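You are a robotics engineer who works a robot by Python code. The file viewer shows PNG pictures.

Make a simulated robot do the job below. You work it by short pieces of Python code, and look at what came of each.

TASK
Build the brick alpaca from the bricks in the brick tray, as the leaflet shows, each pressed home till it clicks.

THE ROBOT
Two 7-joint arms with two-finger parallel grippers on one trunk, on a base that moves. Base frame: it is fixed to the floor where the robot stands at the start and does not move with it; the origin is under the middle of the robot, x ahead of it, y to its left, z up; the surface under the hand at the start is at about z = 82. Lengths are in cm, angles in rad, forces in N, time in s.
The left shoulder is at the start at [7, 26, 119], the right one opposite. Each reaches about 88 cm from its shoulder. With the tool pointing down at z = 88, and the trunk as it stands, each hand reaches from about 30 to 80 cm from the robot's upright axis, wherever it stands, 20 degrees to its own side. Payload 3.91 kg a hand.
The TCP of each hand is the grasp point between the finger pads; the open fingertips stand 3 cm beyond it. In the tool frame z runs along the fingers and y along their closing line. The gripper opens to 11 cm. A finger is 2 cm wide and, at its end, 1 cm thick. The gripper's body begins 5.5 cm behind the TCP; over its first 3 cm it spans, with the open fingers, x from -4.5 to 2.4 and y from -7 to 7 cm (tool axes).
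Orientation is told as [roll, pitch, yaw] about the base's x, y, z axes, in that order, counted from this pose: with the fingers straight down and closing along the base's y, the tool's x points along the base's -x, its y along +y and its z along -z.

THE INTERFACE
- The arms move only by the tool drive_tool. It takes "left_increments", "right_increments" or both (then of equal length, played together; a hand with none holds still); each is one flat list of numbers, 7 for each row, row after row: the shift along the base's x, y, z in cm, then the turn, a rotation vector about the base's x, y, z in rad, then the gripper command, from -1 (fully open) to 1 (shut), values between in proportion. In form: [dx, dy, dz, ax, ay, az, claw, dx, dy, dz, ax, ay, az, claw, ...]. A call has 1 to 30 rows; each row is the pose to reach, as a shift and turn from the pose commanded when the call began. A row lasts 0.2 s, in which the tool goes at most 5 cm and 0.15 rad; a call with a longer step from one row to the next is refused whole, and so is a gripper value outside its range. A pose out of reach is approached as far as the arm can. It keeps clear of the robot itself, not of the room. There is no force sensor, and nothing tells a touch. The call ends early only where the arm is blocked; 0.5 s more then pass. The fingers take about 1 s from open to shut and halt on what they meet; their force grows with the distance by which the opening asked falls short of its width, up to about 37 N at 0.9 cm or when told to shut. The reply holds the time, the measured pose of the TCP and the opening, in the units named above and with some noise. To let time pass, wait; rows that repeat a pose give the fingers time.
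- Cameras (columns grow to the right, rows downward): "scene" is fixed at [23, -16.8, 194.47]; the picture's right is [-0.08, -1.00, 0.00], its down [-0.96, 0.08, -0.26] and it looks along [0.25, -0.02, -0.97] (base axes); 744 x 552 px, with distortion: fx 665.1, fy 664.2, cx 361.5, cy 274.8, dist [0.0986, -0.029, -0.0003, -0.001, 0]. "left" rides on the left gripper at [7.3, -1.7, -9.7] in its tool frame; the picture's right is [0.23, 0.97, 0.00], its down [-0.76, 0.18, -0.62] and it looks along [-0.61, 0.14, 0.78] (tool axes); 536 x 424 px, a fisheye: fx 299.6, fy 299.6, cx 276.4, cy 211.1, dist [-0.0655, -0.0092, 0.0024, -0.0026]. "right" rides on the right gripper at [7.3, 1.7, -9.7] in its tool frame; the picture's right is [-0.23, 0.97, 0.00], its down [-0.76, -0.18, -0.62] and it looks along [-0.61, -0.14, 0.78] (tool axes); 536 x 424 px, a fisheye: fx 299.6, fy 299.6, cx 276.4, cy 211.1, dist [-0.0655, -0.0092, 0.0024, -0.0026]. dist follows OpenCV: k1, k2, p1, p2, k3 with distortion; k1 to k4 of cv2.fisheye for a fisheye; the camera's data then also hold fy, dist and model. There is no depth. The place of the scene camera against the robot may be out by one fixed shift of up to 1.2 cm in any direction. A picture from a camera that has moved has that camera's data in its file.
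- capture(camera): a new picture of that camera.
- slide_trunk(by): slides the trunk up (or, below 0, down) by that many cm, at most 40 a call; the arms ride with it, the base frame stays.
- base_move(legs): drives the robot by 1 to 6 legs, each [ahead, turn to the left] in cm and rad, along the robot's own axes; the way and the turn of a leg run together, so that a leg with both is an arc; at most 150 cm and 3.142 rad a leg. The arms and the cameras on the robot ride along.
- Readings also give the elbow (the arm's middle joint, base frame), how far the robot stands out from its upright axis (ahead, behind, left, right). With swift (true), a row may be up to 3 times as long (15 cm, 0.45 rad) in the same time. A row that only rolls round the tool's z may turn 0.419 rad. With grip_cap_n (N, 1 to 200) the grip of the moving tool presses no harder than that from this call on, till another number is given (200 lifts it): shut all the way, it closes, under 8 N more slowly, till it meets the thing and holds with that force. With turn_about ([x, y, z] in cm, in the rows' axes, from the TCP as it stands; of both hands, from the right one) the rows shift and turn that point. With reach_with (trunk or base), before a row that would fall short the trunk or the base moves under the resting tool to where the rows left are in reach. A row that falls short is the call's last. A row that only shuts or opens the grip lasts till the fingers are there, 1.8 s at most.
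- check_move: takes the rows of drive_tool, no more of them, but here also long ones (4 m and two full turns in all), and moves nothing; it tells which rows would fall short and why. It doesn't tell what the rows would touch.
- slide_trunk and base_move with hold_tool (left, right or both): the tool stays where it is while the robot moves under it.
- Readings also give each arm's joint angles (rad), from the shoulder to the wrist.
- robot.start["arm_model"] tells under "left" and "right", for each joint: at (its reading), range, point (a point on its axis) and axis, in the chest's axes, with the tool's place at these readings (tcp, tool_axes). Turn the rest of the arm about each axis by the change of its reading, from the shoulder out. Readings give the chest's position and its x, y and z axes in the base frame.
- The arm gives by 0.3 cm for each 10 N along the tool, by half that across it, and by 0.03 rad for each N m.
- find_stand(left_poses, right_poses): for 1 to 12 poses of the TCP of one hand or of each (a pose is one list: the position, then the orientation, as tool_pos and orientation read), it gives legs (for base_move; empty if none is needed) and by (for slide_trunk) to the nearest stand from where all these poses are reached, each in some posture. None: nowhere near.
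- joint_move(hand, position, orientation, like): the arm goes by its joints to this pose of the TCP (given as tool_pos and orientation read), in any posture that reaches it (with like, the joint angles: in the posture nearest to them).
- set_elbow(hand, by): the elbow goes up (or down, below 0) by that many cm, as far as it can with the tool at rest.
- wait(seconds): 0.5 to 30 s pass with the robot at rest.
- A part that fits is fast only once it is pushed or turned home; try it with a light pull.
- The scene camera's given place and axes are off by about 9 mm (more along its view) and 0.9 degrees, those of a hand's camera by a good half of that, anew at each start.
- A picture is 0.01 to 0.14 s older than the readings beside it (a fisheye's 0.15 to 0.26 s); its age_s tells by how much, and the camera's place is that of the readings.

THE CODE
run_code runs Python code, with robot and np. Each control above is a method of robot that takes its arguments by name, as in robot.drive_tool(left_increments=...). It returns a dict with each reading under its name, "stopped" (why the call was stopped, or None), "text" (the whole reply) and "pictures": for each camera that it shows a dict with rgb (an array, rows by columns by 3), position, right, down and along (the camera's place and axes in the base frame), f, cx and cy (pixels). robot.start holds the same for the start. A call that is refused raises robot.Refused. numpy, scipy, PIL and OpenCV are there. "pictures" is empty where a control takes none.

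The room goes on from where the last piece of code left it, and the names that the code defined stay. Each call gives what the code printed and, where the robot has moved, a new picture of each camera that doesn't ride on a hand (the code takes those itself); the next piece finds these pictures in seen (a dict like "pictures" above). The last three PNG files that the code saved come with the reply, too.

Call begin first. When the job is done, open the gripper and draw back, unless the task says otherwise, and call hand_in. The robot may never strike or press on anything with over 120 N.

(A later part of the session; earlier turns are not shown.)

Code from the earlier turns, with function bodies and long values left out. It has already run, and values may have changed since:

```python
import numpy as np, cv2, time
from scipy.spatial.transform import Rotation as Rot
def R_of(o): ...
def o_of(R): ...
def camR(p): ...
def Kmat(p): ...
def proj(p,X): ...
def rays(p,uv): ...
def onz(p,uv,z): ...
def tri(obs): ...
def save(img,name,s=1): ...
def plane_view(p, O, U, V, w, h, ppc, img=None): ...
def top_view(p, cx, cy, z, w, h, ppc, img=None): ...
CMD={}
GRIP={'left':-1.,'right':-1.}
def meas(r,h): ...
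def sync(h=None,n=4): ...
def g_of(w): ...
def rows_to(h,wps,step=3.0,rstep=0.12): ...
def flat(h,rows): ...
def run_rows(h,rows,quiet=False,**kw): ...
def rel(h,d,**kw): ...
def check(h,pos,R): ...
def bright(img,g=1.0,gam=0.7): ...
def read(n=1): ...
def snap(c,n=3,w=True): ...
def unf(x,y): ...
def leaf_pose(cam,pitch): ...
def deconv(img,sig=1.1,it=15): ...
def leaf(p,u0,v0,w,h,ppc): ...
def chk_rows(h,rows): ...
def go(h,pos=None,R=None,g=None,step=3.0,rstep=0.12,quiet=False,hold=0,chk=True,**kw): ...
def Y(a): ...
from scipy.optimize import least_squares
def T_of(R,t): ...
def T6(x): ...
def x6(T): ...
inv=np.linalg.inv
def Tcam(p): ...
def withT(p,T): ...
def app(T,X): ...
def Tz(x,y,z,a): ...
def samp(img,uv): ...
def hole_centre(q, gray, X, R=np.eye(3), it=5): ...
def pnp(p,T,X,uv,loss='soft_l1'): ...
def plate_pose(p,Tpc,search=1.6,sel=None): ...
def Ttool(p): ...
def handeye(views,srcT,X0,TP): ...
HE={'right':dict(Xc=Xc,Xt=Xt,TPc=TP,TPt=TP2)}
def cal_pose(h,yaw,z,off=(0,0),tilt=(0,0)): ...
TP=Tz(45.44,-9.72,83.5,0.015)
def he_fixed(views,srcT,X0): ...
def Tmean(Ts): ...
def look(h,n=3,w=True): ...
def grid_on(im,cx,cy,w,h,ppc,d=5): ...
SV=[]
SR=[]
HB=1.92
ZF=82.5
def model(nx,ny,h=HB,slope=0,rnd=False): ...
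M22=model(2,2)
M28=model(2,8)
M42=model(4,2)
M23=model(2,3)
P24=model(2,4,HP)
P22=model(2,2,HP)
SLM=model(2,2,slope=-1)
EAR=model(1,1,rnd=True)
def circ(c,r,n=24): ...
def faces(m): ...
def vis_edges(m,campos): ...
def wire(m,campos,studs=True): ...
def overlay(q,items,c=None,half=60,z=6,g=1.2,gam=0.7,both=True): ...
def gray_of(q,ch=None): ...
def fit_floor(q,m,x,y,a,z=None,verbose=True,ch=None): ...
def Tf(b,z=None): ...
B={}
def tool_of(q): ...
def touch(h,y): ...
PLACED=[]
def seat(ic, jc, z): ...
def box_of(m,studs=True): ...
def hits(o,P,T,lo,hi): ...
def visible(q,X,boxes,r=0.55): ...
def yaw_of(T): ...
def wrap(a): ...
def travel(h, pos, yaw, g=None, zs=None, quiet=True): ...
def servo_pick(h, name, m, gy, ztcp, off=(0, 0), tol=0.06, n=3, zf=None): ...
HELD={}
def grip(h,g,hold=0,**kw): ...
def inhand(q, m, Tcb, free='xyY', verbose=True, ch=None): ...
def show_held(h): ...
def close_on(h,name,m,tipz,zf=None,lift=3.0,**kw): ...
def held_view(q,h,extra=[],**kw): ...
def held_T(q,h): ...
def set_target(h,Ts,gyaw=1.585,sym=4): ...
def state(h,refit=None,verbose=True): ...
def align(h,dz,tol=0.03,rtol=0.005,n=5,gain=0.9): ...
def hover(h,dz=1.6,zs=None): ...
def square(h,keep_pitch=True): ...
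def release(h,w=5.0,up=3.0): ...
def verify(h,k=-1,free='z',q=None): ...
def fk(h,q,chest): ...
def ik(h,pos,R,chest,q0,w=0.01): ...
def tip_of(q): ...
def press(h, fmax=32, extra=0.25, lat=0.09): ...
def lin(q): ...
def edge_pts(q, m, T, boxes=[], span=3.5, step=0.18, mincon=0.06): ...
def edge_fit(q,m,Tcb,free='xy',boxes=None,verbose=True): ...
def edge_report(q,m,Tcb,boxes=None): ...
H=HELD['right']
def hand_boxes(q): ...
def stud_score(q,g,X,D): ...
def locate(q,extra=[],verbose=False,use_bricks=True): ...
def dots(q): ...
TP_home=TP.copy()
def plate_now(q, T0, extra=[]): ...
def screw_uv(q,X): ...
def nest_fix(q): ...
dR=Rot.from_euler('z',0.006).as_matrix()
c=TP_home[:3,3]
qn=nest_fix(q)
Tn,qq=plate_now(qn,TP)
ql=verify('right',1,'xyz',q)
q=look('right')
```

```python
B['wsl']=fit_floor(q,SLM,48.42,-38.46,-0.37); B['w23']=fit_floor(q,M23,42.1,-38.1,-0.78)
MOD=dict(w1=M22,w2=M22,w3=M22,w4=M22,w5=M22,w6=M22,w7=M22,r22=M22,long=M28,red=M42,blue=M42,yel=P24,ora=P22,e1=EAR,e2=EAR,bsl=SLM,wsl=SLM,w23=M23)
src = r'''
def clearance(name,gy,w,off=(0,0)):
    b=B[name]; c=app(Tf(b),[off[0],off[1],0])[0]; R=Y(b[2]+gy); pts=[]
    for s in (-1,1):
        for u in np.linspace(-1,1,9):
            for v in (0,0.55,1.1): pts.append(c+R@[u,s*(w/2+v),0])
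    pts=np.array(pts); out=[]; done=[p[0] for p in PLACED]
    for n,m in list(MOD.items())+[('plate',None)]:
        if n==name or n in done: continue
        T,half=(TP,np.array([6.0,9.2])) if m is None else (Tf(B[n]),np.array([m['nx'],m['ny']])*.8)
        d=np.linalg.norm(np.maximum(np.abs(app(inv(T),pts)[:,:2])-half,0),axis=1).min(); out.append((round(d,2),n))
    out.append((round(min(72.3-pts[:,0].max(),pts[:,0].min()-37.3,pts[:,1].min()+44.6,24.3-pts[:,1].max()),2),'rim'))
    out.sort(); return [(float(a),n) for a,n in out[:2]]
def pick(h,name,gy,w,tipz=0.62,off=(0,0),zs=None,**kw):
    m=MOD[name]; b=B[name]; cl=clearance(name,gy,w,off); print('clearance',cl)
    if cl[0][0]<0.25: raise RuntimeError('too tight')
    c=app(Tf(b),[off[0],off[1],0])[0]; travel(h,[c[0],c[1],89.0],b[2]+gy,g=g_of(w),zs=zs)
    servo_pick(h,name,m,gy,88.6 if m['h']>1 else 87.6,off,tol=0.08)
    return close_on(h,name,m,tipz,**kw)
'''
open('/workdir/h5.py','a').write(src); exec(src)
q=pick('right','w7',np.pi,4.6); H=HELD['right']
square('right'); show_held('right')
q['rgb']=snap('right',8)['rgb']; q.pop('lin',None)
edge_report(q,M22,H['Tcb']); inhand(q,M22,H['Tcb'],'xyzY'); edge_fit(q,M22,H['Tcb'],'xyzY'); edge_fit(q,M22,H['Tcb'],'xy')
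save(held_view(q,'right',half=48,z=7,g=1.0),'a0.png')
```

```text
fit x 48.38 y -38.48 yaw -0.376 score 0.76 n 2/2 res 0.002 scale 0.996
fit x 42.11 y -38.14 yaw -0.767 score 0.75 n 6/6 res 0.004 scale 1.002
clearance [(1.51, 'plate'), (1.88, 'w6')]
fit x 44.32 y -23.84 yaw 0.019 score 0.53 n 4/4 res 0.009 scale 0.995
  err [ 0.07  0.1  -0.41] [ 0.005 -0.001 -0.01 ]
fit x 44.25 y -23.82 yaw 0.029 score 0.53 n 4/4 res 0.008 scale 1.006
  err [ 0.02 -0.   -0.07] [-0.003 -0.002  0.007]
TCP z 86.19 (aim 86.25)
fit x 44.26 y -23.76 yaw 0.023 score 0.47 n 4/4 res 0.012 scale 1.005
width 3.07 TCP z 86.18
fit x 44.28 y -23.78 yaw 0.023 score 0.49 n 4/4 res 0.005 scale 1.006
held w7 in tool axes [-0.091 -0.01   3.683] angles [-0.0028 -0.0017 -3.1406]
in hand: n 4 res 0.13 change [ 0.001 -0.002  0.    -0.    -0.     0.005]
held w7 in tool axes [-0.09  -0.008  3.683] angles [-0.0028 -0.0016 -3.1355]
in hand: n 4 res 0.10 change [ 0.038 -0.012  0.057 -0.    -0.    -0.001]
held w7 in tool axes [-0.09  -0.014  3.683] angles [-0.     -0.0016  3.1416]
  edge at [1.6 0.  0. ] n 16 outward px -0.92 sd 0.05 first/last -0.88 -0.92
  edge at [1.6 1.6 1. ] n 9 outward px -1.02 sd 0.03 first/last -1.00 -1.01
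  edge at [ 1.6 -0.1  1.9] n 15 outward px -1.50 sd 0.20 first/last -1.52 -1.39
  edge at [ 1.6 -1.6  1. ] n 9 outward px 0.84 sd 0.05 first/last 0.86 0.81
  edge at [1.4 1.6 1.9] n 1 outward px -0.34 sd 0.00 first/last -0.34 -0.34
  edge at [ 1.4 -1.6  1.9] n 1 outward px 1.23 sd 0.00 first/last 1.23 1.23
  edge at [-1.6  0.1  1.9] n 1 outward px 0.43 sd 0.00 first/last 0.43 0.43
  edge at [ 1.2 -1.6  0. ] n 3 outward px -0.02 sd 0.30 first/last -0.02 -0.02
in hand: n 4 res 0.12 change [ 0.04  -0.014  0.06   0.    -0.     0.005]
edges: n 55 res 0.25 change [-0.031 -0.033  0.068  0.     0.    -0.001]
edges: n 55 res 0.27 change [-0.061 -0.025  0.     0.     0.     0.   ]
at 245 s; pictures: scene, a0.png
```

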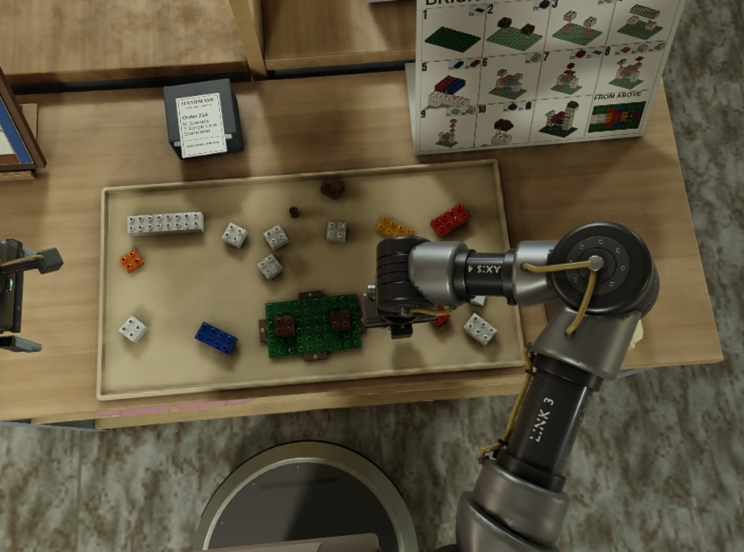

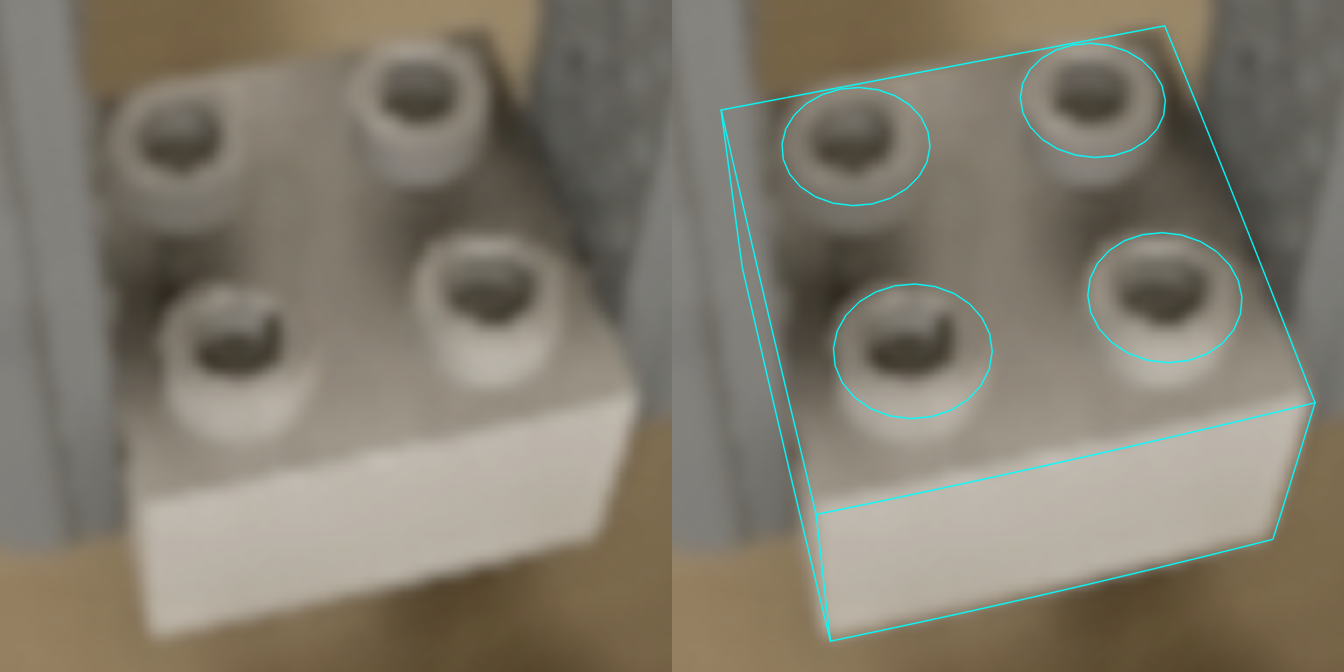

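```python
src = r'''
TIP={'right':3.03,'left':3.0}; LOG=[]
WHITE=lambda n: n[0]=='w' or n=='long'
def feat(n,T,m): return app(T,m['st']-[0,0,0.11 if WHITE(n) else 0.0])
def refine_held(h,q=None,dz=0.04,free='xy'):
    H=HELD[h]; square(h)
    if q is None: q=look(h,6)
    u=app(inv(H['Tcb']),[0,0,0])[0]-[0,0,H['m']['h']]; H['Tcb']=H['Tcb']@T_of(np.eye(3),u/u[2]*dz)
    H['Tcb']=edge_fit(q,H['m'],H['Tcb'],free); H['q']=q; edge_report(q,H['m'],H['Tcb']); show_held(h); return q
def step_state(h,base):
    q,e,er=state(h,verbose=False); F=(tool_of(q)[2,3]-CMD[h][0][2]-base)/0.03
    print('  z %.3f xy'%e[2],e[:2].round(3),er.round(3),'F~%.0f'%F,'n',q['n'],'res %.2f'%q.get('res',9)); return q,e,er,F
def press(h,fmax=30,extra=0.25,top=0.40,done=0.16,wig=0.09):
    q,e,er=state(h,verbose=False); base=tool_of(q)[2,3]-CMD[h][0][2]; H=HELD[h]; H['base']=base; wiggled=0
    rel(h,[0,0,-max(0.1,e[2]-0.3)],quiet=True)
    for k in range(16):
        q,e,er,F=step_state(h,base)
        if e[2]<done: break
        if F>fmax: print('  not seated'); return False,q
        if e[2]>top and F>3:
            if wiggled>=2: print('  stands on the studs'); return False,q
            wiggled+=1; print('  wiggle'); p,R=CMD[h]; p=p-np.r_[e[:2],0]*0.8; r=wig*(1 if wiggled==1 else 1.5)
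            rows=[(p+r*np.array([np.cos(a),np.sin(a),0]),R,GRIP[h]) for a in np.arange(0,6.3,np.pi/4)]+[(p,R,GRIP[h])]*2
            run_rows(h,rows,True); continue
        rel(h,[0,0,-0.22],quiet=True)
    z0=e[2]; rel(h,[0,0,-extra],quiet=True); q,e,er,F=step_state(h,base)
    Ttrue=inv(Tcam(q))@H['T']; LOG.append(dict(h=h,name=H['name'],Tcb=H['Tcb'].copy(),true=Ttrue,q=q,q0=H.get('q')))
    print('  seated pose in tool axes',(HE[h]['Xt']@Ttrue)[:3,3].round(3))
    rel(h,[0,0,max(0,F*0.03-0.08)],quiet=True)
    return bool(abs(e[2]-z0)<0.06),q
def place(h,Ts,sym=4,gyaw=1.585,zs=None,**kw):
    set_target(h,Ts,gyaw,sym); hover(h,1.4,zs)
    align(h,1.0,tol=0.08,n=2); q,e,er=align(h,0.66,tol=0.035,n=6)
    return q
'''
open('/workdir/h5.py','a').write(src); exec(src)
s=open('/workdir/h5.py').read(); i=s.rindex('def locate('); j=s.index('def dots',i)
src=s[i:j].replace("app(T,m['st']) for n,T,m in PLACED","feat(n,T,m) for n,T,m in PLACED"); open('/workdir/h5.py','a').write(src); exec(src)
refine_held('right',q)
q=place('right',seat(1.5,2.5,HB))
save(held_view(q,'right',[(PLACED[0][1],M22)],half=64,z=5,g=1.2),'a0.png')
```

```text
edges: n 55 res 0.25 change [-0.069 -0.023  0.    -0.     0.    -0.   ]
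  edge at [1.6 0.  0. ] n 16 outward px 0.17 sd 0.06 first/last 0.22 0.16
  edge at [1.6 1.6 1. ] n 9 outward px 0.02 sd 0.12 first/last -0.00 0.20
  edge at [1.6 0.  1.9] n 16 outward px -0.15 sd 0.21 first/last -0.16 -0.15
  edge at [ 1.6 -1.6  1. ] n 9 outward px 0.12 sd 0.03 first/last 0.10 0.09
  edge at [1.4 1.6 1.9] n 1 outward px -0.07 sd 0.00 first/last -0.07 -0.07
  edge at [ 1.4 -1.6  1.9] n 1 outward px -0.04 sd 0.00 first/last -0.04 -0.04
  edge at [-1.6  0.1  1.9] n 1 outward px -0.76 sd 0.00 first/last -0.76 -0.76
  edge at [ 1.3 -1.6  0. ] n 2 outward px -0.53 sd 0.20 first/last -0.53 -0.53
held w7 in tool axes [-0.133  0.017  3.643] angles [ 0.     -0.0016  3.1416]
tool at seat [45.39 -5.06 88.7 ] yaw 1.586
  brick-seat [0.021 0.048 1.388] [0.001  0.0059 0.0054] studs 29 res 0.25 z over cmd -0.01 read z 90.18 w 3.07
  brick-seat [ 0.007 -0.031  1.079] [ 0.002  -0.0032 -0.0031] studs 27 res 0.16 z over cmd 0.07 read z 89.78 w 3.07
  brick-seat [ 0.006 -0.03   1.079] [ 0.0021 -0.0031 -0.0031] studs 27 res 0.15 z over cmd 0.07 read z 89.78 w 3.07
  brick-seat [ 0.012 -0.008  0.639] [ 0.0005 -0.0027 -0.0029] studs 29 res 0.28 z over cmd 0.05 read z 89.30 w 3.07
at 252 s; pictures: scene, a0.png
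```

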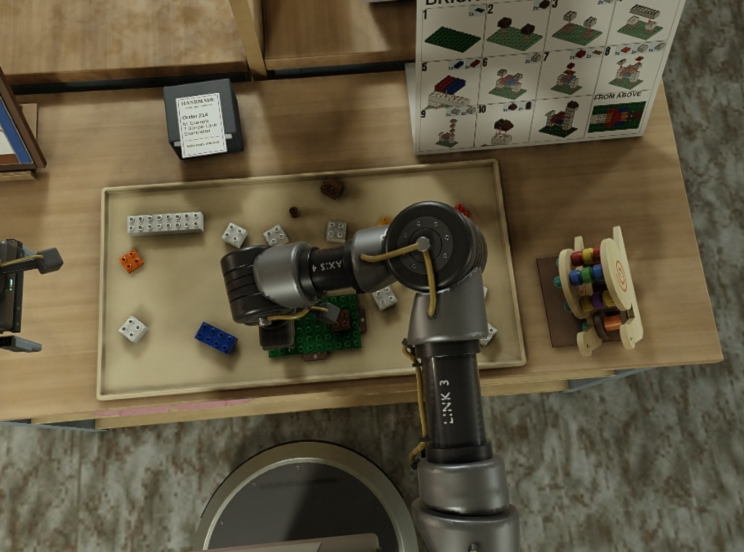

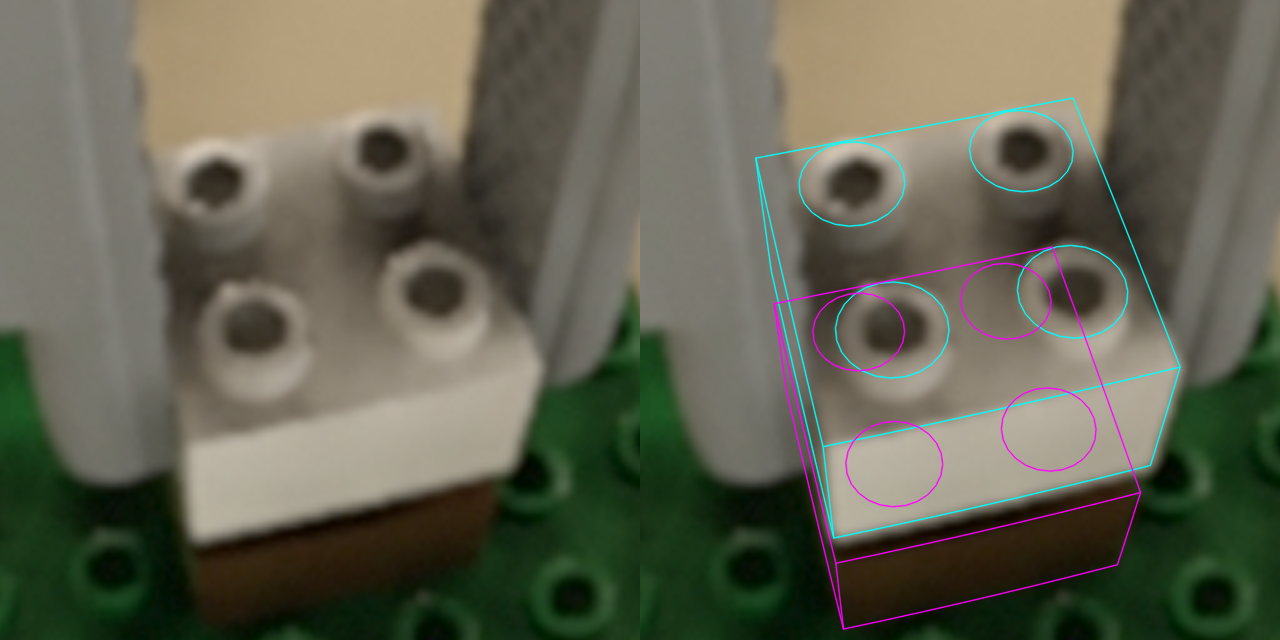

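```python
ok,q=press('right'); print(ok)
save(held_view(q,'right',[(PLACED[0][1],M22)],half=64,z=5,g=1.2),'a0.png')
```

```text
z 0.358 xy [-0.012  0.013] [-0.001 -0.004 -0.   ] F~2 n 29 res 0.31
  z 0.335 xy [-0.011  0.013] [-0.001 -0.007 -0.001] F~8 n 29 res 0.32
  z 0.290 xy [-0.007  0.014] [-0.001 -0.006 -0.001] F~14 n 28 res 0.28
  z 0.045 xy [-0.005  0.014] [-0.001 -0.005 -0.   ] F~13 n 26 res 0.18
  z 0.009 xy [-0.01   0.015] [-0.001 -0.005  0.   ] F~21 n 27 res 0.19
  seated pose in tool axes [-0.119  0.007  3.652]
True
at 258 s; pictures: scene, a0.png
```

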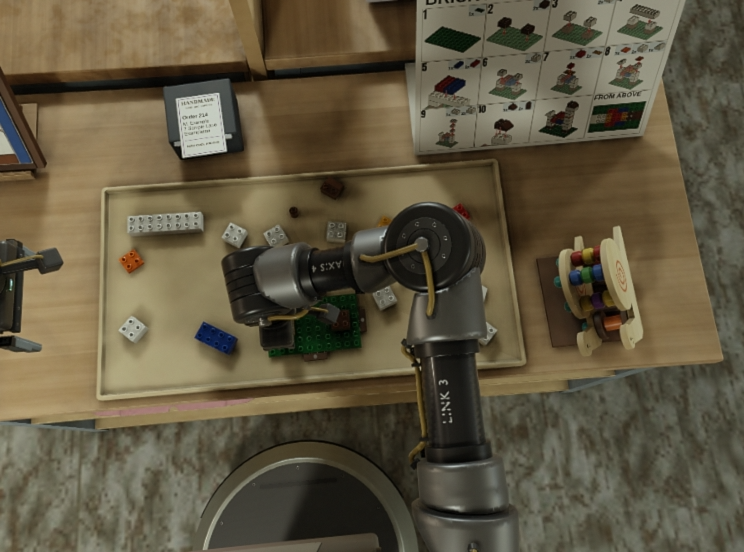

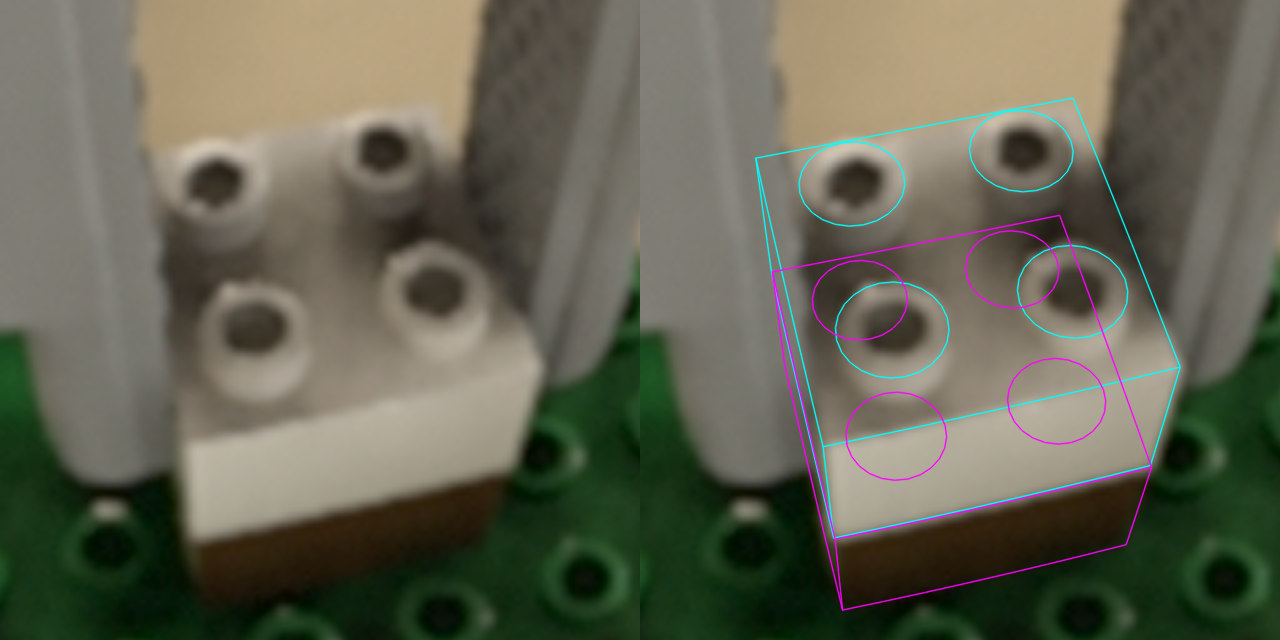

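```python
src='''
def feat(n,T,m): return app(T,m['st']-[0,0,0.04 if WHITE(n) else 0.0])
'''
open('/workdir/h5.py','a').write(src); exec(src)
release('right'); verify('right')
q=pick('right','w6',np.pi/2,4.6); refine_held('right')
q=place('right',seat(7.5,2.5,HB))
ok,q=press('right'); print(ok)
save(held_view(q,'right',[(PLACED[1][1],M22)],half=64,z=5,g=1.2),'a0.png')
```

```text
check w7 studs 28 in hand: n 4 res 0.17 change [-0.     0.     0.019  0.     0.     0.   ]
clearance [(1.7, 'plate'), (2.36, 'e2')]
fit x 49.06 y -22.49 yaw 0.364 score 0.61 n 4/4 res 0.006 scale 1.000
  err [-0.08  0.03 -0.55] [-0.001  0.001  0.005]
fit x 49.05 y -22.48 yaw 0.365 score 0.60 n 4/4 res 0.008 scale 1.007
  err [ 0.    0.01 -0.05] [-0.002  0.     0.005]
TCP z 86.15 (aim 86.15)
fit x 49.05 y -22.45 yaw 0.363 score 0.63 n 4/4 res 0.010 scale 1.005
width 3.05 TCP z 86.24
fit x 48.96 y -22.36 yaw 0.370 score 0.63 n 4/4 res 0.023 scale 1.022
held w6 in tool axes [-0.229 -0.051  3.745] angles [-0.0025 -0.0022 -1.5706]
in hand: n 4 res 0.41 change [-0.004 -0.015  0.    -0.     0.     0.003]
held w6 in tool axes [-0.215 -0.047  3.745] angles [-0.0025 -0.0022 -1.5673]
in hand: n 4 res 0.36 change [-0.035 -0.122  0.187 -0.    -0.     0.002]
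edges: n 53 res 0.39 change [-0.023 -0.029 -0.     0.    -0.    -0.   ]
  edge at [-1.6 -1.2  0. ] n 2 outward px -0.39 sd 0.06 first/last -0.39 -0.39
  edge at [-1.6 -1.6  1. ] n 9 outward px 0.36 sd 0.12 first/last 0.19 0.35
  edge at [0.1 1.6 1.9] n 1 outward px -0.19 sd 0.00 first/last -0.19 -0.19
  edge at [ 0.  -1.6  1.9] n 16 outward px -0.43 sd 0.36 first/last -0.29 -0.66
  edge at [ 1.6 -1.6  1. ] n 9 outward px 0.25 sd 0.04 first/last 0.23 0.28
  edge at [ 0.  -1.6  0. ] n 16 outward px 0.23 sd 0.09 first/last 0.37 0.12
held w6 in tool axes [-0.16  -0.012  3.705] angles [-0.0025  0.     -1.5708]
tool at seat [ 45.5  -14.69  88.76] yaw 1.586
  brick-seat [-0.022 -0.098  1.422] [0.0007 0.0033 0.011 ] studs 11 res 0.26 z over cmd 0.02 read z 90.30 w 3.05
  brick-seat [-0.101  0.072  0.976] [-0.0008  0.0017 -0.0041] studs 11 res 0.23 z over cmd -0.00 read z 89.75 w 3.05
  brick-seat [-0.093  0.075  0.974] [-0.0001  0.0009 -0.0042] studs 12 res 0.17 z over cmd -0.00 read z 89.76 w 3.05
  brick-seat [ 0.086 -0.049  0.714] [-0.0012  0.0022 -0.0043] studs 11 res 0.25 z over cmd 0.05 read z 89.53 w 3.05
  brick-seat [-0.046 -0.04   0.711] [-0.0006  0.0021  0.0052] studs 10 res 0.36 z over cmd 0.10 read z 89.50 w 3.05
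  brick-seat [-0.019  0.069  0.603] [0.0014 0.0016 0.0033] studs 11 res 0.31 z over cmd 0.04 read z 89.31 w 3.05
  brick-seat [-0.014 -0.03   0.671] [ 0.0014  0.0004 -0.0048] studs 12 res 0.25 z over cmd 0.05 read z 89.35 w 3.05
  z 0.317 xy [ 0.013 -0.025] [ 0.001  0.001 -0.004] F~1 n 14 res 0.27
  z 0.303 xy [ 0.014 -0.017] [ 0.001  0.001 -0.004] F~7 n 12 res 0.22
  z 0.313 xy [ 0.013 -0.026] [ 0.002  0.001 -0.003] F~15 n 14 res 0.39
  z 0.286 xy [ 0.018 -0.012] [ 0.003  0.001 -0.004] F~22 n 13 res 0.37
  z 0.308 xy [ 0.014 -0.022] [ 0.005 -0.    -0.005] F~30 n 15 res 0.36
  z 0.290 xy [ 0.014 -0.019] [ 0.007 -0.001 -0.003] F~36 n 13 res 0.21
  not seated
False
at 286 s; pictures: scene, a0.png
```

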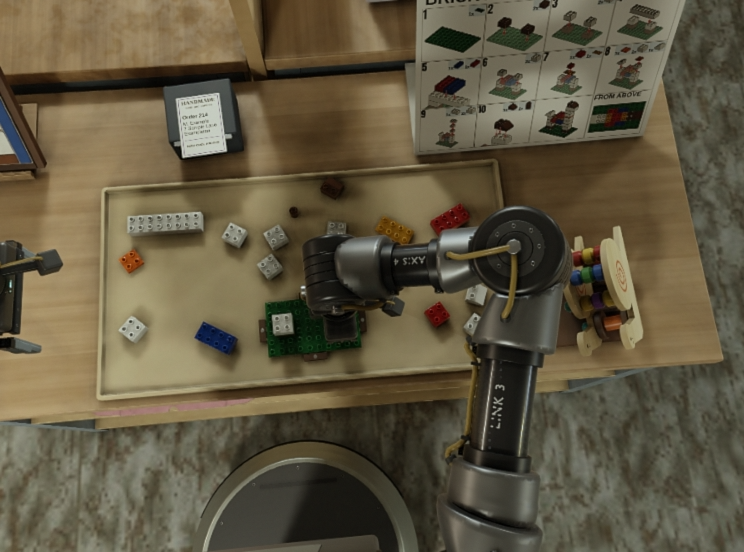

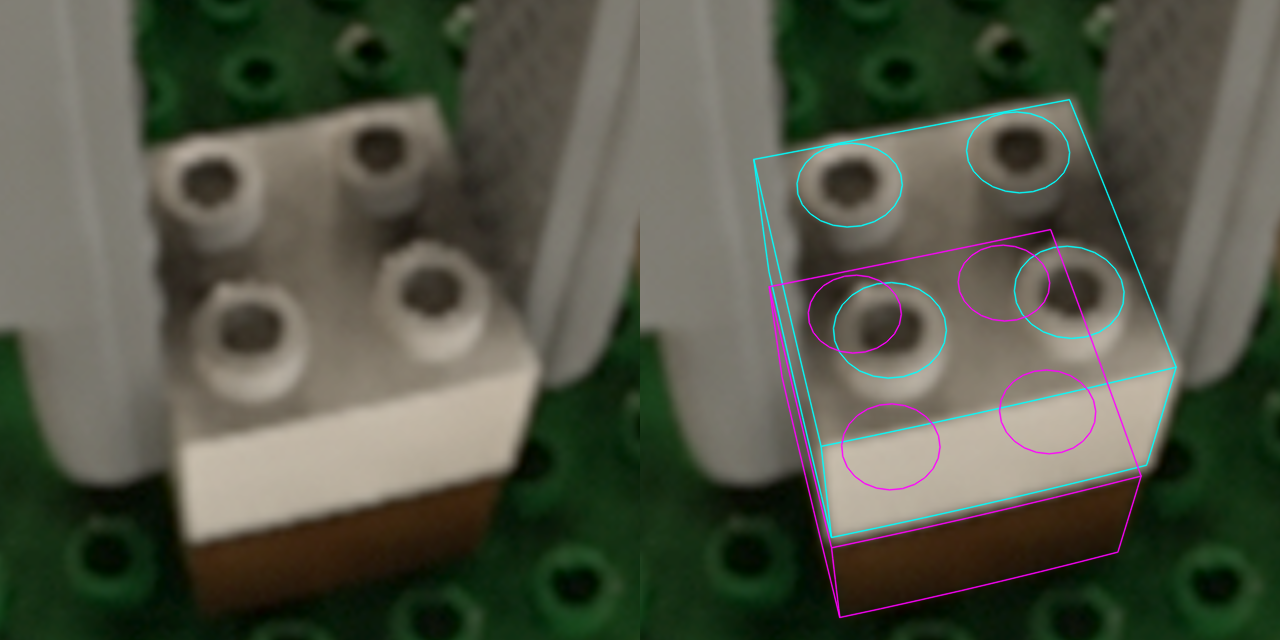

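```python
rel('right',[0,0,1.0],quiet=True); q,e,er,F=step_state('right',HELD['right']['base'])
src = r'''
TY={'right':0.017,'left':None}
def refine_held(h,q=None,zsd=0.12,verbose=True):
    # pads centre and square the brick; x and depth from its edges, the depth from the pick as a weak prior
    H=HELD[h]; m=H['m']; square(h); Xt=HE[h]['Xt']
    if q is None: q=look(h,6)
    T0=Xt@H['Tcb']; t=T0[:3,3].copy(); z0=H.setdefault('z0',t[2]-0.04); y0=TY[h]; bx=hand_boxes(q)
    def Tb(v): return Tcam(q)@inv(Xt)@T_of(T0[:3,:3],v)
    for it in range(3):
        E=edge_pts(q,m,Tb(t),bx); cp=app(inv(Tb(t)),q['position'])[0]
        P=np.array([e[0] for e in E]); uv=np.array([e[1] for e in E]); n=np.array([e[2] for e in E]); ei=np.array([e[3] for e in E])
        sil=np.array([s for a,b,s in vis_edges(m,cp)])[ei]; cnt=np.bincount(ei)[ei]
        w=np.array([e[5] for e in E])*np.where(sil,1,0.3)/np.sqrt(np.maximum(cnt,6))/0.1
        f=lambda v:np.r_[((proj(q,app(Tb(v),P))-uv)*n).sum(1)*w,(v[2]-z0)/zsd,0 if y0 is None else (v[1]-y0)/0.008]
        s=least_squares(f,t,loss='soft_l1',f_scale=1.0); t=s.x
    H['Tcb']=inv(Xt)@T_of(T0[:3,:3],t); H['q']=q
    if verbose:
        print('held',H['name'],t.round(3),'z from pick %.3f'%z0); edge_report(q,m,H['Tcb'])
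        if len(m['st'])>2: inhand(q,m,H['Tcb'],'xyzY')
    return q
'''
open('/workdir/h5.py','a').write(src); exec(src)
HELD['right']['z0']=3.705
refine_held('right'); q,e,er,F=step_state('right',HELD['right']['base'])
```

```text
z 0.219 xy [0.021 0.066] [-0.001  0.002 -0.001] F~1 n 15 res 0.23
held w6 [-0.146 -0.018  3.679] z from pick 3.705
  edge at [-1.6 -1.2  0. ] n 2 outward px -0.47 sd 0.15 first/last -0.47 -0.47
  edge at [-1.6 -1.6  1. ] n 9 outward px 0.29 sd 0.08 first/last 0.25 0.23
  edge at [0.1 1.6 1.9] n 1 outward px -0.11 sd 0.00 first/last -0.11 -0.11
  edge at [ 0.  -1.6  1.9] n 16 outward px 0.18 sd 0.19 first/last 0.30 -0.15
  edge at [ 1.6 -1.6  1. ] n 9 outward px -0.02 sd 0.11 first/last -0.05 0.10
  edge at [ 0.  -1.6  0. ] n 16 outward px -0.04 sd 0.06 first/last -0.05 -0.07
in hand: n 4 res 0.12 change [-0.035 -0.128  0.189 -0.     0.    -0.004]
  z 0.240 xy [0.025 0.056] [-0.001  0.002 -0.001] F~0 n 15 res 0.24
at 288 s; pictures: scene
```

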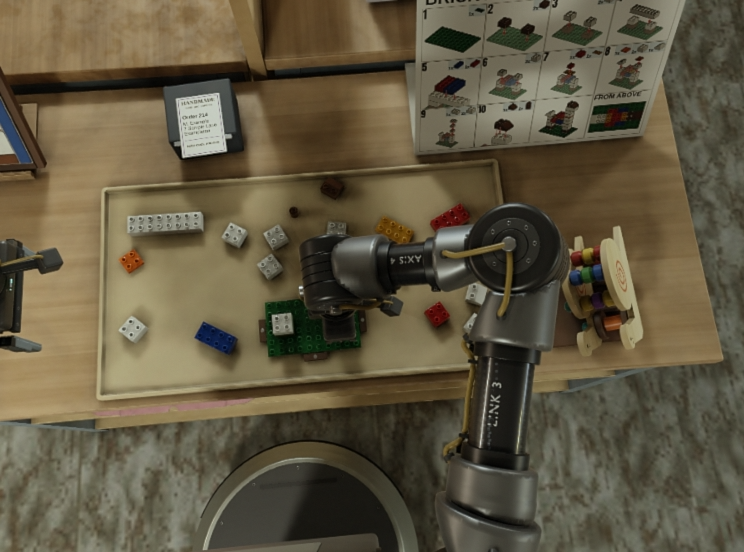

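```python
base=HELD['right']['base']
for k in range(4):
    rel('right',[0,0,-0.24],quiet=True); q,e,er,F=step_state('right',base)
H=HELD['right']; LOG.append(dict(h='right',name='w6',Tcb=H['Tcb'].copy(),true=inv(Tcam(q))@H['T'],q=q,q0=H['q']))
for L in LOG:
    Xt=HE[L['h']]['Xt']; print(L['name'],'true',(Xt@L['true'])[:3,3].round(3))
    Tc=L['Tcb'].copy(); Tc[:3,3]=L['true'][:3,3]
    for qq in (L['q0'],L['q']): edge_report(qq,M22,Tc); inhand(qq,M22,Tc,'xyzY')
save(held_view(q,'right',[(PLACED[1][1],M22)],half=64,z=5,g=1.2),'a0.png')
```

```text
z 0.217 xy [0.024 0.057] [ 0.001 -0.001 -0.   ] F~8 n 14 res 0.16
  z 0.171 xy [0.028 0.055] [ 0.002 -0.001 -0.001] F~14 n 15 res 0.27
  z -0.056 xy [0.015 0.026] [ 0.002 -0.002 -0.002] F~15 n 15 res 0.29
  z -0.057 xy [0.014 0.029] [ 0.002 -0.002 -0.001] F~23 n 15 res 0.31
w7 true [-0.119  0.007  3.652]
  edge at [1.6 0.  0. ] n 16 outward px -0.18 sd 0.06 first/last -0.13 -0.18
  edge at [1.6 1.6 1. ] n 9 outward px -0.33 sd 0.06 first/last -0.34 -0.24
  edge at [1.6 0.  1.9] n 16 outward px -0.57 sd 0.21 first/last -0.57 -0.59
  edge at [ 1.6 -1.6  1. ] n 9 outward px 0.35 sd 0.03 first/last 0.33 0.32
  edge at [1.4 1.6 1.9] n 1 outward px -0.16 sd 0.00 first/last -0.16 -0.16
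  edge at [ 1.4 -1.6  1.9] n 1 outward px 0.39 sd 0.00 first/last 0.39 0.39
  edge at [-1.6  0.1  1.9] n 1 outward px -0.44 sd 0.00 first/last -0.44 -0.44
  edge at [ 1.3 -1.6  0. ] n 2 outward px -0.31 sd 0.20 first/last -0.31 -0.31
in hand: n 4 res 0.12 change [ 0.069  0.007  0.029 -0.     0.     0.005]
  edge at [1.6 0.  0. ] n 16 outward px -0.41 sd 0.05 first/last -0.45 -0.40
  edge at [1.6 1.6 1. ] n 9 outward px -0.35 sd 0.04 first/last -0.37 -0.29
  edge at [ 1.6 -0.3  1.9] n 13 outward px -0.56 sd 0.31 first/last -0.34 -0.83
  edge at [ 1.6 -1.6  1. ] n 9 outward px 0.09 sd 0.20 first/last 0.36 -0.10
  edge at [1.4 1.6 1.9] n 1 outward px 0.11 sd 0.00 first/last 0.11 0.11
  edge at [ 1.4 -1.6  1.9] n 1 outward px -0.07 sd 0.00 first/last -0.07 -0.07
  edge at [-1.6  0.1  1.9] n 1 outward px -0.34 sd 0.00 first/last -0.34 -0.34
  edge at [ 1.3 -1.6  0. ] n 2 outward px -0.45 sd 0.30 first/last -0.45 -0.45
in hand: n 4 res 0.19 change [ 0.01   0.017  0.021  0.     0.    -0.006]
w6 true [-0.117 -0.003  3.622]
  edge at [-1.6 -1.2  0. ] n 2 outward px -0.69 sd 0.14 first/last -0.69 -0.69
  edge at [-1.6 -1.3  1.9] n 1 outward px -0.28 sd 0.00 first/last -0.28 -0.28
  edge at [-1.6 -1.6  1. ] n 9 outward px 0.05 sd 0.08 first/last 0.01 -0.01
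  edge at [0.1 1.6 1.9] n 1 outward px -0.40 sd 0.00 first/last -0.40 -0.40
  edge at [ 1.6 -1.3  1.9] n 1 outward px 0.03 sd 0.00 first/last 0.03 0.03
  edge at [ 0.  -1.6  1.9] n 16 outward px 0.19 sd 0.20 first/last 0.30 -0.16
  edge at [ 1.6 -1.6  1. ] n 9 outward px -0.10 sd 0.10 first/last -0.14 0.01
  edge at [ 0.  -1.6  0. ] n 16 outward px -0.11 sd 0.06 first/last -0.12 -0.13
in hand: n 4 res 0.12 change [-0.021 -0.099  0.132 -0.     0.    -0.004]
  edge at [-1.6 -1.2  0. ] n 2 outward px -0.71 sd 0.21 first/last -0.71 -0.71
  edge at [-1.6 -1.3  1.9] n 1 outward px 0.18 sd 0.00 first/last 0.18 0.18
  edge at [-1.6 -1.6  1. ] n 9 outward px 0.04 sd 0.07 first/last 0.10 -0.04
  edge at [0.1 1.6 1.9] n 1 outward px -0.27 sd 0.00 first/last -0.27 -0.27
  edge at [ 1.6 -1.3  1.9] n 1 outward px -0.04 sd 0.00 first/last -0.04 -0.04
  edge at [ 0.  -1.6  1.9] n 16 outward px 0.20 sd 0.21 first/last 0.28 -0.23
  edge at [ 1.6 -1.6  1. ] n 9 outward px -0.16 sd 0.10 first/last -0.19 -0.04
  edge at [ 0.  -1.6  0. ] n 16 outward px -0.09 sd 0.05 first/last -0.14 -0.10
in hand: n 4 res 0.15 change [-0.022 -0.102  0.135  0.     0.    -0.004]
at 292 s; pictures: scene, a0.png
```

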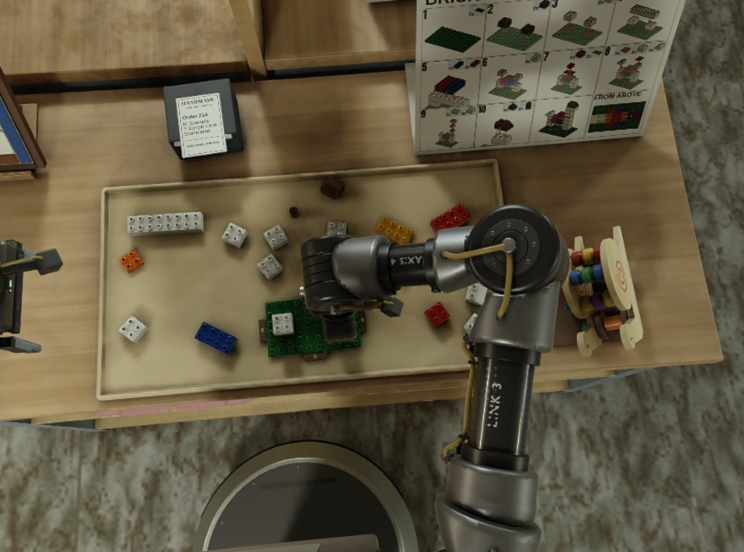

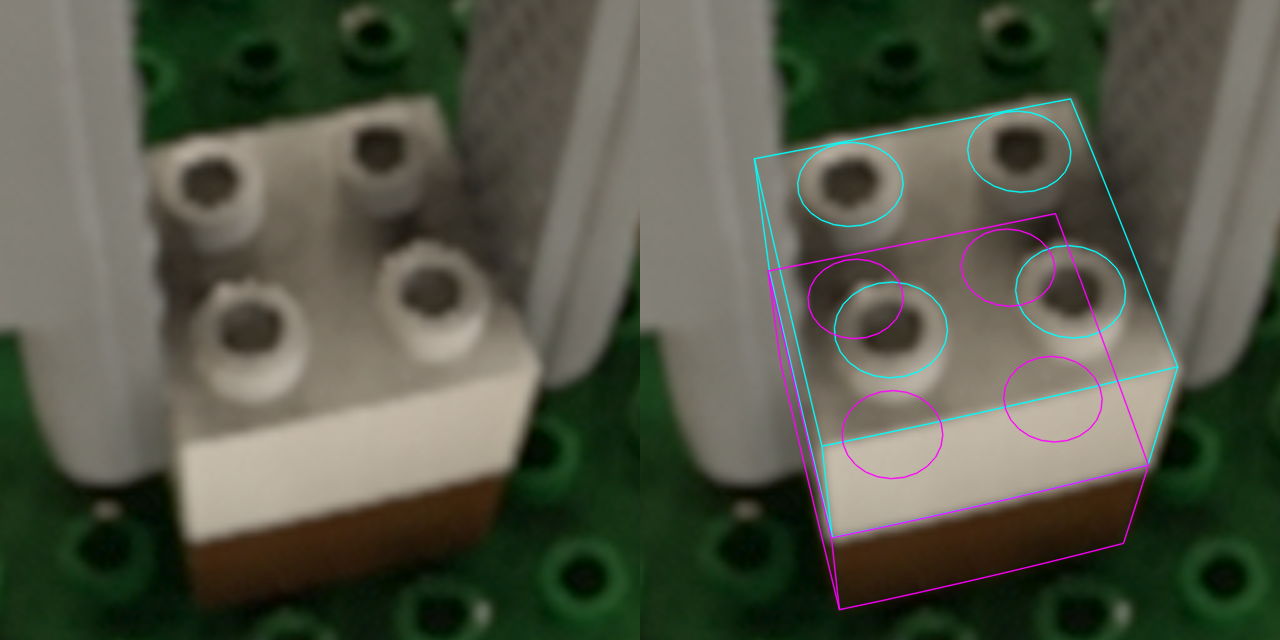

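```python
release('right'); verify('right')
src = r'''
TY={'right':0.002,'left':None}; DZ={'right':0.067,'left':0.0}; ZSAFE=95
PARK={'right':([50,-38,108],1.57),'left':([48,27,106],1.57)}
def park(h):
    p,y=PARK[h]; p0=CMD[h][0]; go(h,[p0[0],p0[1],max(p0[2],ZSAFE)],quiet=True,step=2); travel(h,p,y,zs=ZSAFE)
def close_on(h,name,m,tipz,zf=None,lift=3.0,**kw):
    zf=ZF if zf is None else zf
    z=zf+DZ[h]+tipz+TIP[h]-0.03; q=look(h); go(h,CMD[h][0]+[0,0,z-tool_of(q)[2,3]],step=1.0,quiet=True)
    q=look(h); e=z-tool_of(q)[2,3]
    if abs(e)>0.1: rel(h,[0,0,e],quiet=True); q=look(h)
    z1=tool_of(q)[2,3]; print('TCP z %.2f (aim %.2f)'%(z1,z)); B[name]=fit_floor(q,m,*B[name],z=zf)
    r=grip(h,1.0,**kw); q=look(h); z2=tool_of(q)[2,3]; print('width',q['w'],'TCP z %.2f'%z2)
    zb=zf+DZ[h]+(z2-z1)/2
    b=fit_floor(q,m,*B[name],z=zb); HELD[h]=dict(name=name,m=m,Tcb=inv(Tcam(q))@Tf(b,zb)); show_held(h); HELD[h]['z0']=(HE[h]['Xt']@HELD[h]['Tcb'])[2,3]
    if lift: rel(h,[0,0,lift],quiet=True,step=1.0); q=look(h,6)
    return q
def refine_held(h,q=None,zsd=0.045,verbose=True,sq=True):
    # pads centre and square the brick; place from its outline, depth from its width and from the pick
    H=HELD[h]; m=H['m']; Xt=HE[h]['Xt']
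    if sq: square(h)
    if q is None: q=look(h,6)
    T0=Xt@H['Tcb']; t=T0[:3,3].copy(); z0=H['z0']; y0=TY[h]; bx=hand_boxes(q)
    def Tb(v): return Tcam(q)@inv(Xt)@T_of(T0[:3,:3],v)
    for it in range(4):
        E=edge_pts(q,m,Tb(t),bx); cp=app(inv(Tb(t)),q['position'])[0]
        P=np.array([e[0] for e in E]); uv=np.array([e[1] for e in E]); n=np.array([e[2] for e in E]); ei=np.array([e[3] for e in E])
        sil=np.array([s for a,b,s in vis_edges(m,cp)])[ei]; cnt=np.bincount(ei)[ei]
        w=np.array([e[5] for e in E])*np.where(sil,1,0.25)*np.where(cnt<4,0.4,1)/np.sqrt(np.maximum(cnt,6))/0.12; rw=np.ones(len(w))
        res=lambda v:((proj(q,app(Tb(v),P))-uv)*n).sum(1)
        for j in range(3):
            t=least_squares(lambda v:np.r_[res(v)*w*rw,(v[2]-z0)/zsd],t).x; rw=1/np.sqrt(1+(res(t)/0.5)**2)
    ye=t[1]
    if y0 is not None and abs(t[1]-y0)<0.06: t[1]=0.35*t[1]+0.65*y0
    H['Tcb']=inv(Xt)@T_of(T0[:3,:3],t); H['q']=q
    if verbose:
        print('held',H['name'],t.round(3),'z from pick %.3f'%z0,'y from edges %.3f'%ye,'edge pts',len(E),'res %.2f'%res(t).std())
        if len(m['st'])>2: inhand(q,m,H['Tcb'],'xyzY')
    return q
def wiggle(h,r,shift=(0,0)):
    p,R=CMD[h]; p=p+np.r_[shift,0]
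    rows=[(p+r*np.array([np.cos(a),np.sin(a),0]),R,GRIP[h]) for a in np.arange(0,6.3,np.pi/4)]+[(p,R,GRIP[h])]*2
    run_rows(h,rows,True)
def press(h,fmax=28,extra=0.25,done=0.16,wig=0.07,dstep=0.22):
    q,e,er=state(h,verbose=False); base=tool_of(q)[2,3]-CMD[h][0][2]; H=HELD[h]; H['base']=base
    rel(h,[0,0,-max(0.1,e[2]-0.25)],quiet=True); q,e,er,F=step_state(h,base); z1=e[2]
    if wig:
        wiggle(h,wig,-0.7*e[:2]*(np.abs(e[:2])>0.03)); print('  wiggle'); q,e,er,F=step_state(h,base)
    z1=e[2]
    for k in range(16):
        if e[2]<done and (z1-e[2]>0.18 or e[2]<0.08): break
        if F>fmax:
            print('  not seated; easing off'); rel(h,[0,0,(F-3)*0.03],quiet=True); q,e,er,F=step_state(h,base); return False,q
        rel(h,[0,0,-dstep],quiet=True); q,e,er,F=step_state(h,base)
    z0=e[2]; rel(h,[0,0,-extra],quiet=True); q,e,er,F=step_state(h,base)
    Ttrue=inv(Tcam(q))@H['T']; LOG.append(dict(h=h,name=H['name'],Tcb=H['Tcb'].copy(),true=Ttrue,q=q,q0=H.get('q')))
    print('  seated pose in tool axes',(HE[h]['Xt']@Ttrue)[:3,3].round(3))
    rel(h,[0,0,max(0,F*0.03-0.08)],quiet=True)
    return bool(abs(e[2]-z0)<0.06),q
'''
open('/workdir/h5.py','a').write(src); exec(src)
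park('right')
q=pick('left','long',np.pi/2,4.8); H=HELD['left']
inhand(q,M28,H['Tcb'],'xyzY'); inhand(q,M28,H['Tcb'],'xyzYr'); edge_report(q,M28,H['Tcb']); edge_fit(q,M28,H['Tcb'],'xyzY')
save(held_view(q,'left',half=130,z=3,g=1.0,c=app(held_T(q,'left'),[0,-1.5,1])[0]),'a0.png')
```

```text
check w6 studs 16 in hand: n 4 res 0.70 change [-0.     0.     0.021 -0.     0.    -0.   ]
clearance [(2.81, 'rim'), (4.17, 'ora')]
fit x 65.98 y 15.15 yaw -0.020 score 0.66 n 16/16 res 0.010 scale 1.000
  err [ 0.07  0.18 -0.35] [ 0.    -0.003 -0.   ]
fit x 65.94 y 15.16 yaw -0.020 score 0.65 n 16/16 res 0.012 scale 1.001
  err [ 0.06 -0.04 -0.02] [0.001 0.007 0.001]
TCP z 86.16 (aim 86.09)
fit x 65.98 y 15.12 yaw -0.020 score 0.66 n 16/16 res 0.013 scale 1.004
width 3.06 TCP z 86.13
fit x 65.97 y 15.12 yaw -0.021 score 0.66 n 16/16 res 0.020 scale 1.006
held long in tool axes [ 0.027 -0.022  3.645] angles [ 0.0007  0.0057 -1.57  ]
in hand: n 14 res 0.22 change [ 0.006 -0.046  0.061  0.     0.     0.   ]
in hand: n 14 res 0.22 change [ 0.006 -0.04   0.056  0.001  0.     0.   ]
  edge at [ 1.6 -3.5  1.9] n 24 outward px 0.18 sd 0.17 first/last 0.13 -0.00
  edge at [-0.1 -6.4  1.9] n 9 outward px -0.24 sd 0.93 first/last 0.20 -0.42
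  edge at [-1.6  0.   1.9] n 18 outward px 0.59 sd 0.32 first/last 0.80 0.51
  edge at [ 1.6 -6.4  1. ] n 9 outward px -0.27 sd 0.10 first/last -0.09 -0.30
  edge at [ 0.  -6.4  0. ] n 16 outward px 1.03 sd 0.16 first/last 1.29 0.91
  edge at [-1.6 -6.4  0.8] n 3 outward px 1.75 sd 0.09 first/last 1.80 1.80
edges: n 82 res 0.37 change [ 0.007 -0.065  0.13   0.     0.    -0.003]
at 309 s; pictures: scene, a0.png
```

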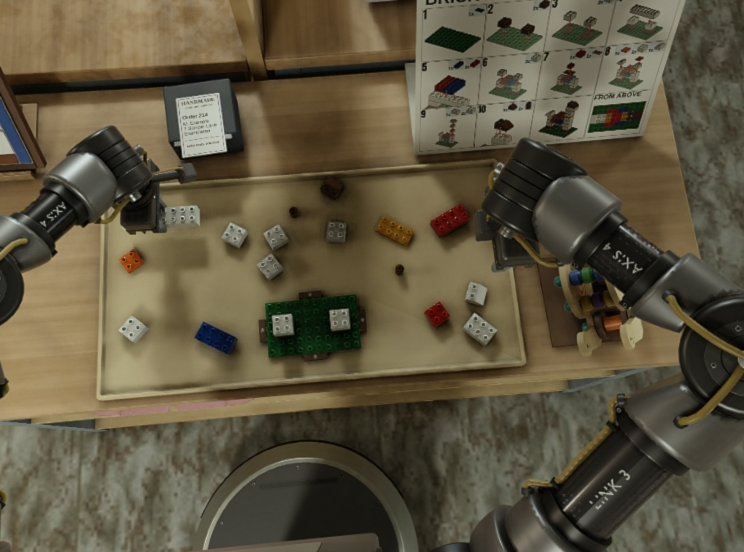

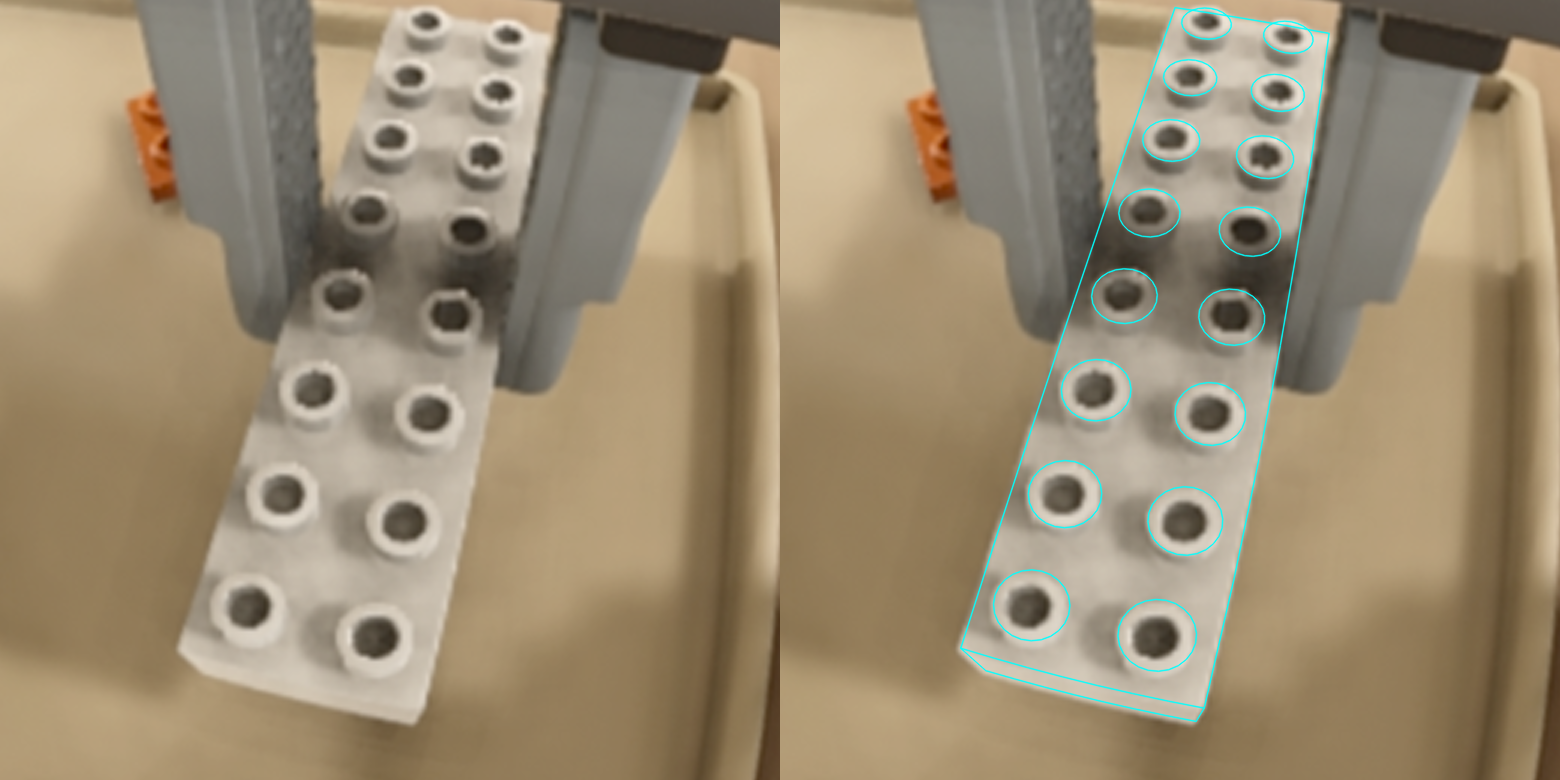

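```python
square('left'); H['Tcb']=inhand(q,M28,H['Tcb'],'xyzY')@T_of(np.eye(3),[0,-0.012,0.02]); show_held('left'); H['q']=q
q=place('left',seat(4.5,2.5,2*HB),sym=2)
inhand(q,M28,H['Tcb'],'xyzY')
save(held_view(q,'left',[(PLACED[2][1],M22),(PLACED[3][1],M22)],half=130,z=3,g=1.0,c=app(held_T(q,'left'),[0,-1.5,1])[0]),'a0.png'); save(dots(q),'a1.png')
```

```text
in hand: n 14 res 0.22 change [ 0.009 -0.046  0.062 -0.    -0.     0.001]
held long in tool axes [ 0.085 -0.042  3.564] angles [ 0.0007 -0.     -1.5696]
tool at seat [45.4  -9.63 90.54] yaw 1.585
  brick-seat [0.089 0.137 1.446] [ 0.0024 -0.0005  0.0056] studs 19 res 0.16 z over cmd 0.05 read z 92.04 w 3.06
  brick-seat [-0.009  0.022  0.985] [ 0.0025 -0.0011 -0.0034] studs 22 res 0.12 z over cmd 0.03 read z 91.47 w 3.06
  brick-seat [0.015 0.008 0.983] [ 0.0025 -0.0015 -0.0031] studs 22 res 0.16 z over cmd 0.03 read z 91.45 w 3.06
  brick-seat [-0.084 -0.024  0.635] [ 0.002  -0.0008 -0.0027] studs 22 res 0.18 z over cmd 0.00 read z 91.15 w 3.06
  brick-seat [ 0.048 -0.048  0.615] [ 0.0022 -0.001  -0.003 ] studs 22 res 0.24 z over cmd -0.04 read z 91.16 w 3.06
  brick-seat [-0.049 -0.06   0.693] [ 0.0025 -0.0011 -0.0029] studs 22 res 0.19 z over cmd -0.01 read z 91.20 w 3.06
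  brick-seat [0.094 0.008 0.659] [ 0.0033 -0.0003 -0.0028] studs 22 res 0.15 z over cmd -0.01 read z 91.20 w 3.06
  brick-seat [-0.062 -0.037  0.662] [-0.0049 -0.0003  0.006 ] studs 22 res 0.14 z over cmd -0.01 read z 91.24 w 3.06
in hand: n 14 res 0.20 change [ 0.006  0.001 -0.004  0.     0.    -0.003]
at 320 s; pictures: scene, a0.png, a1.png
```

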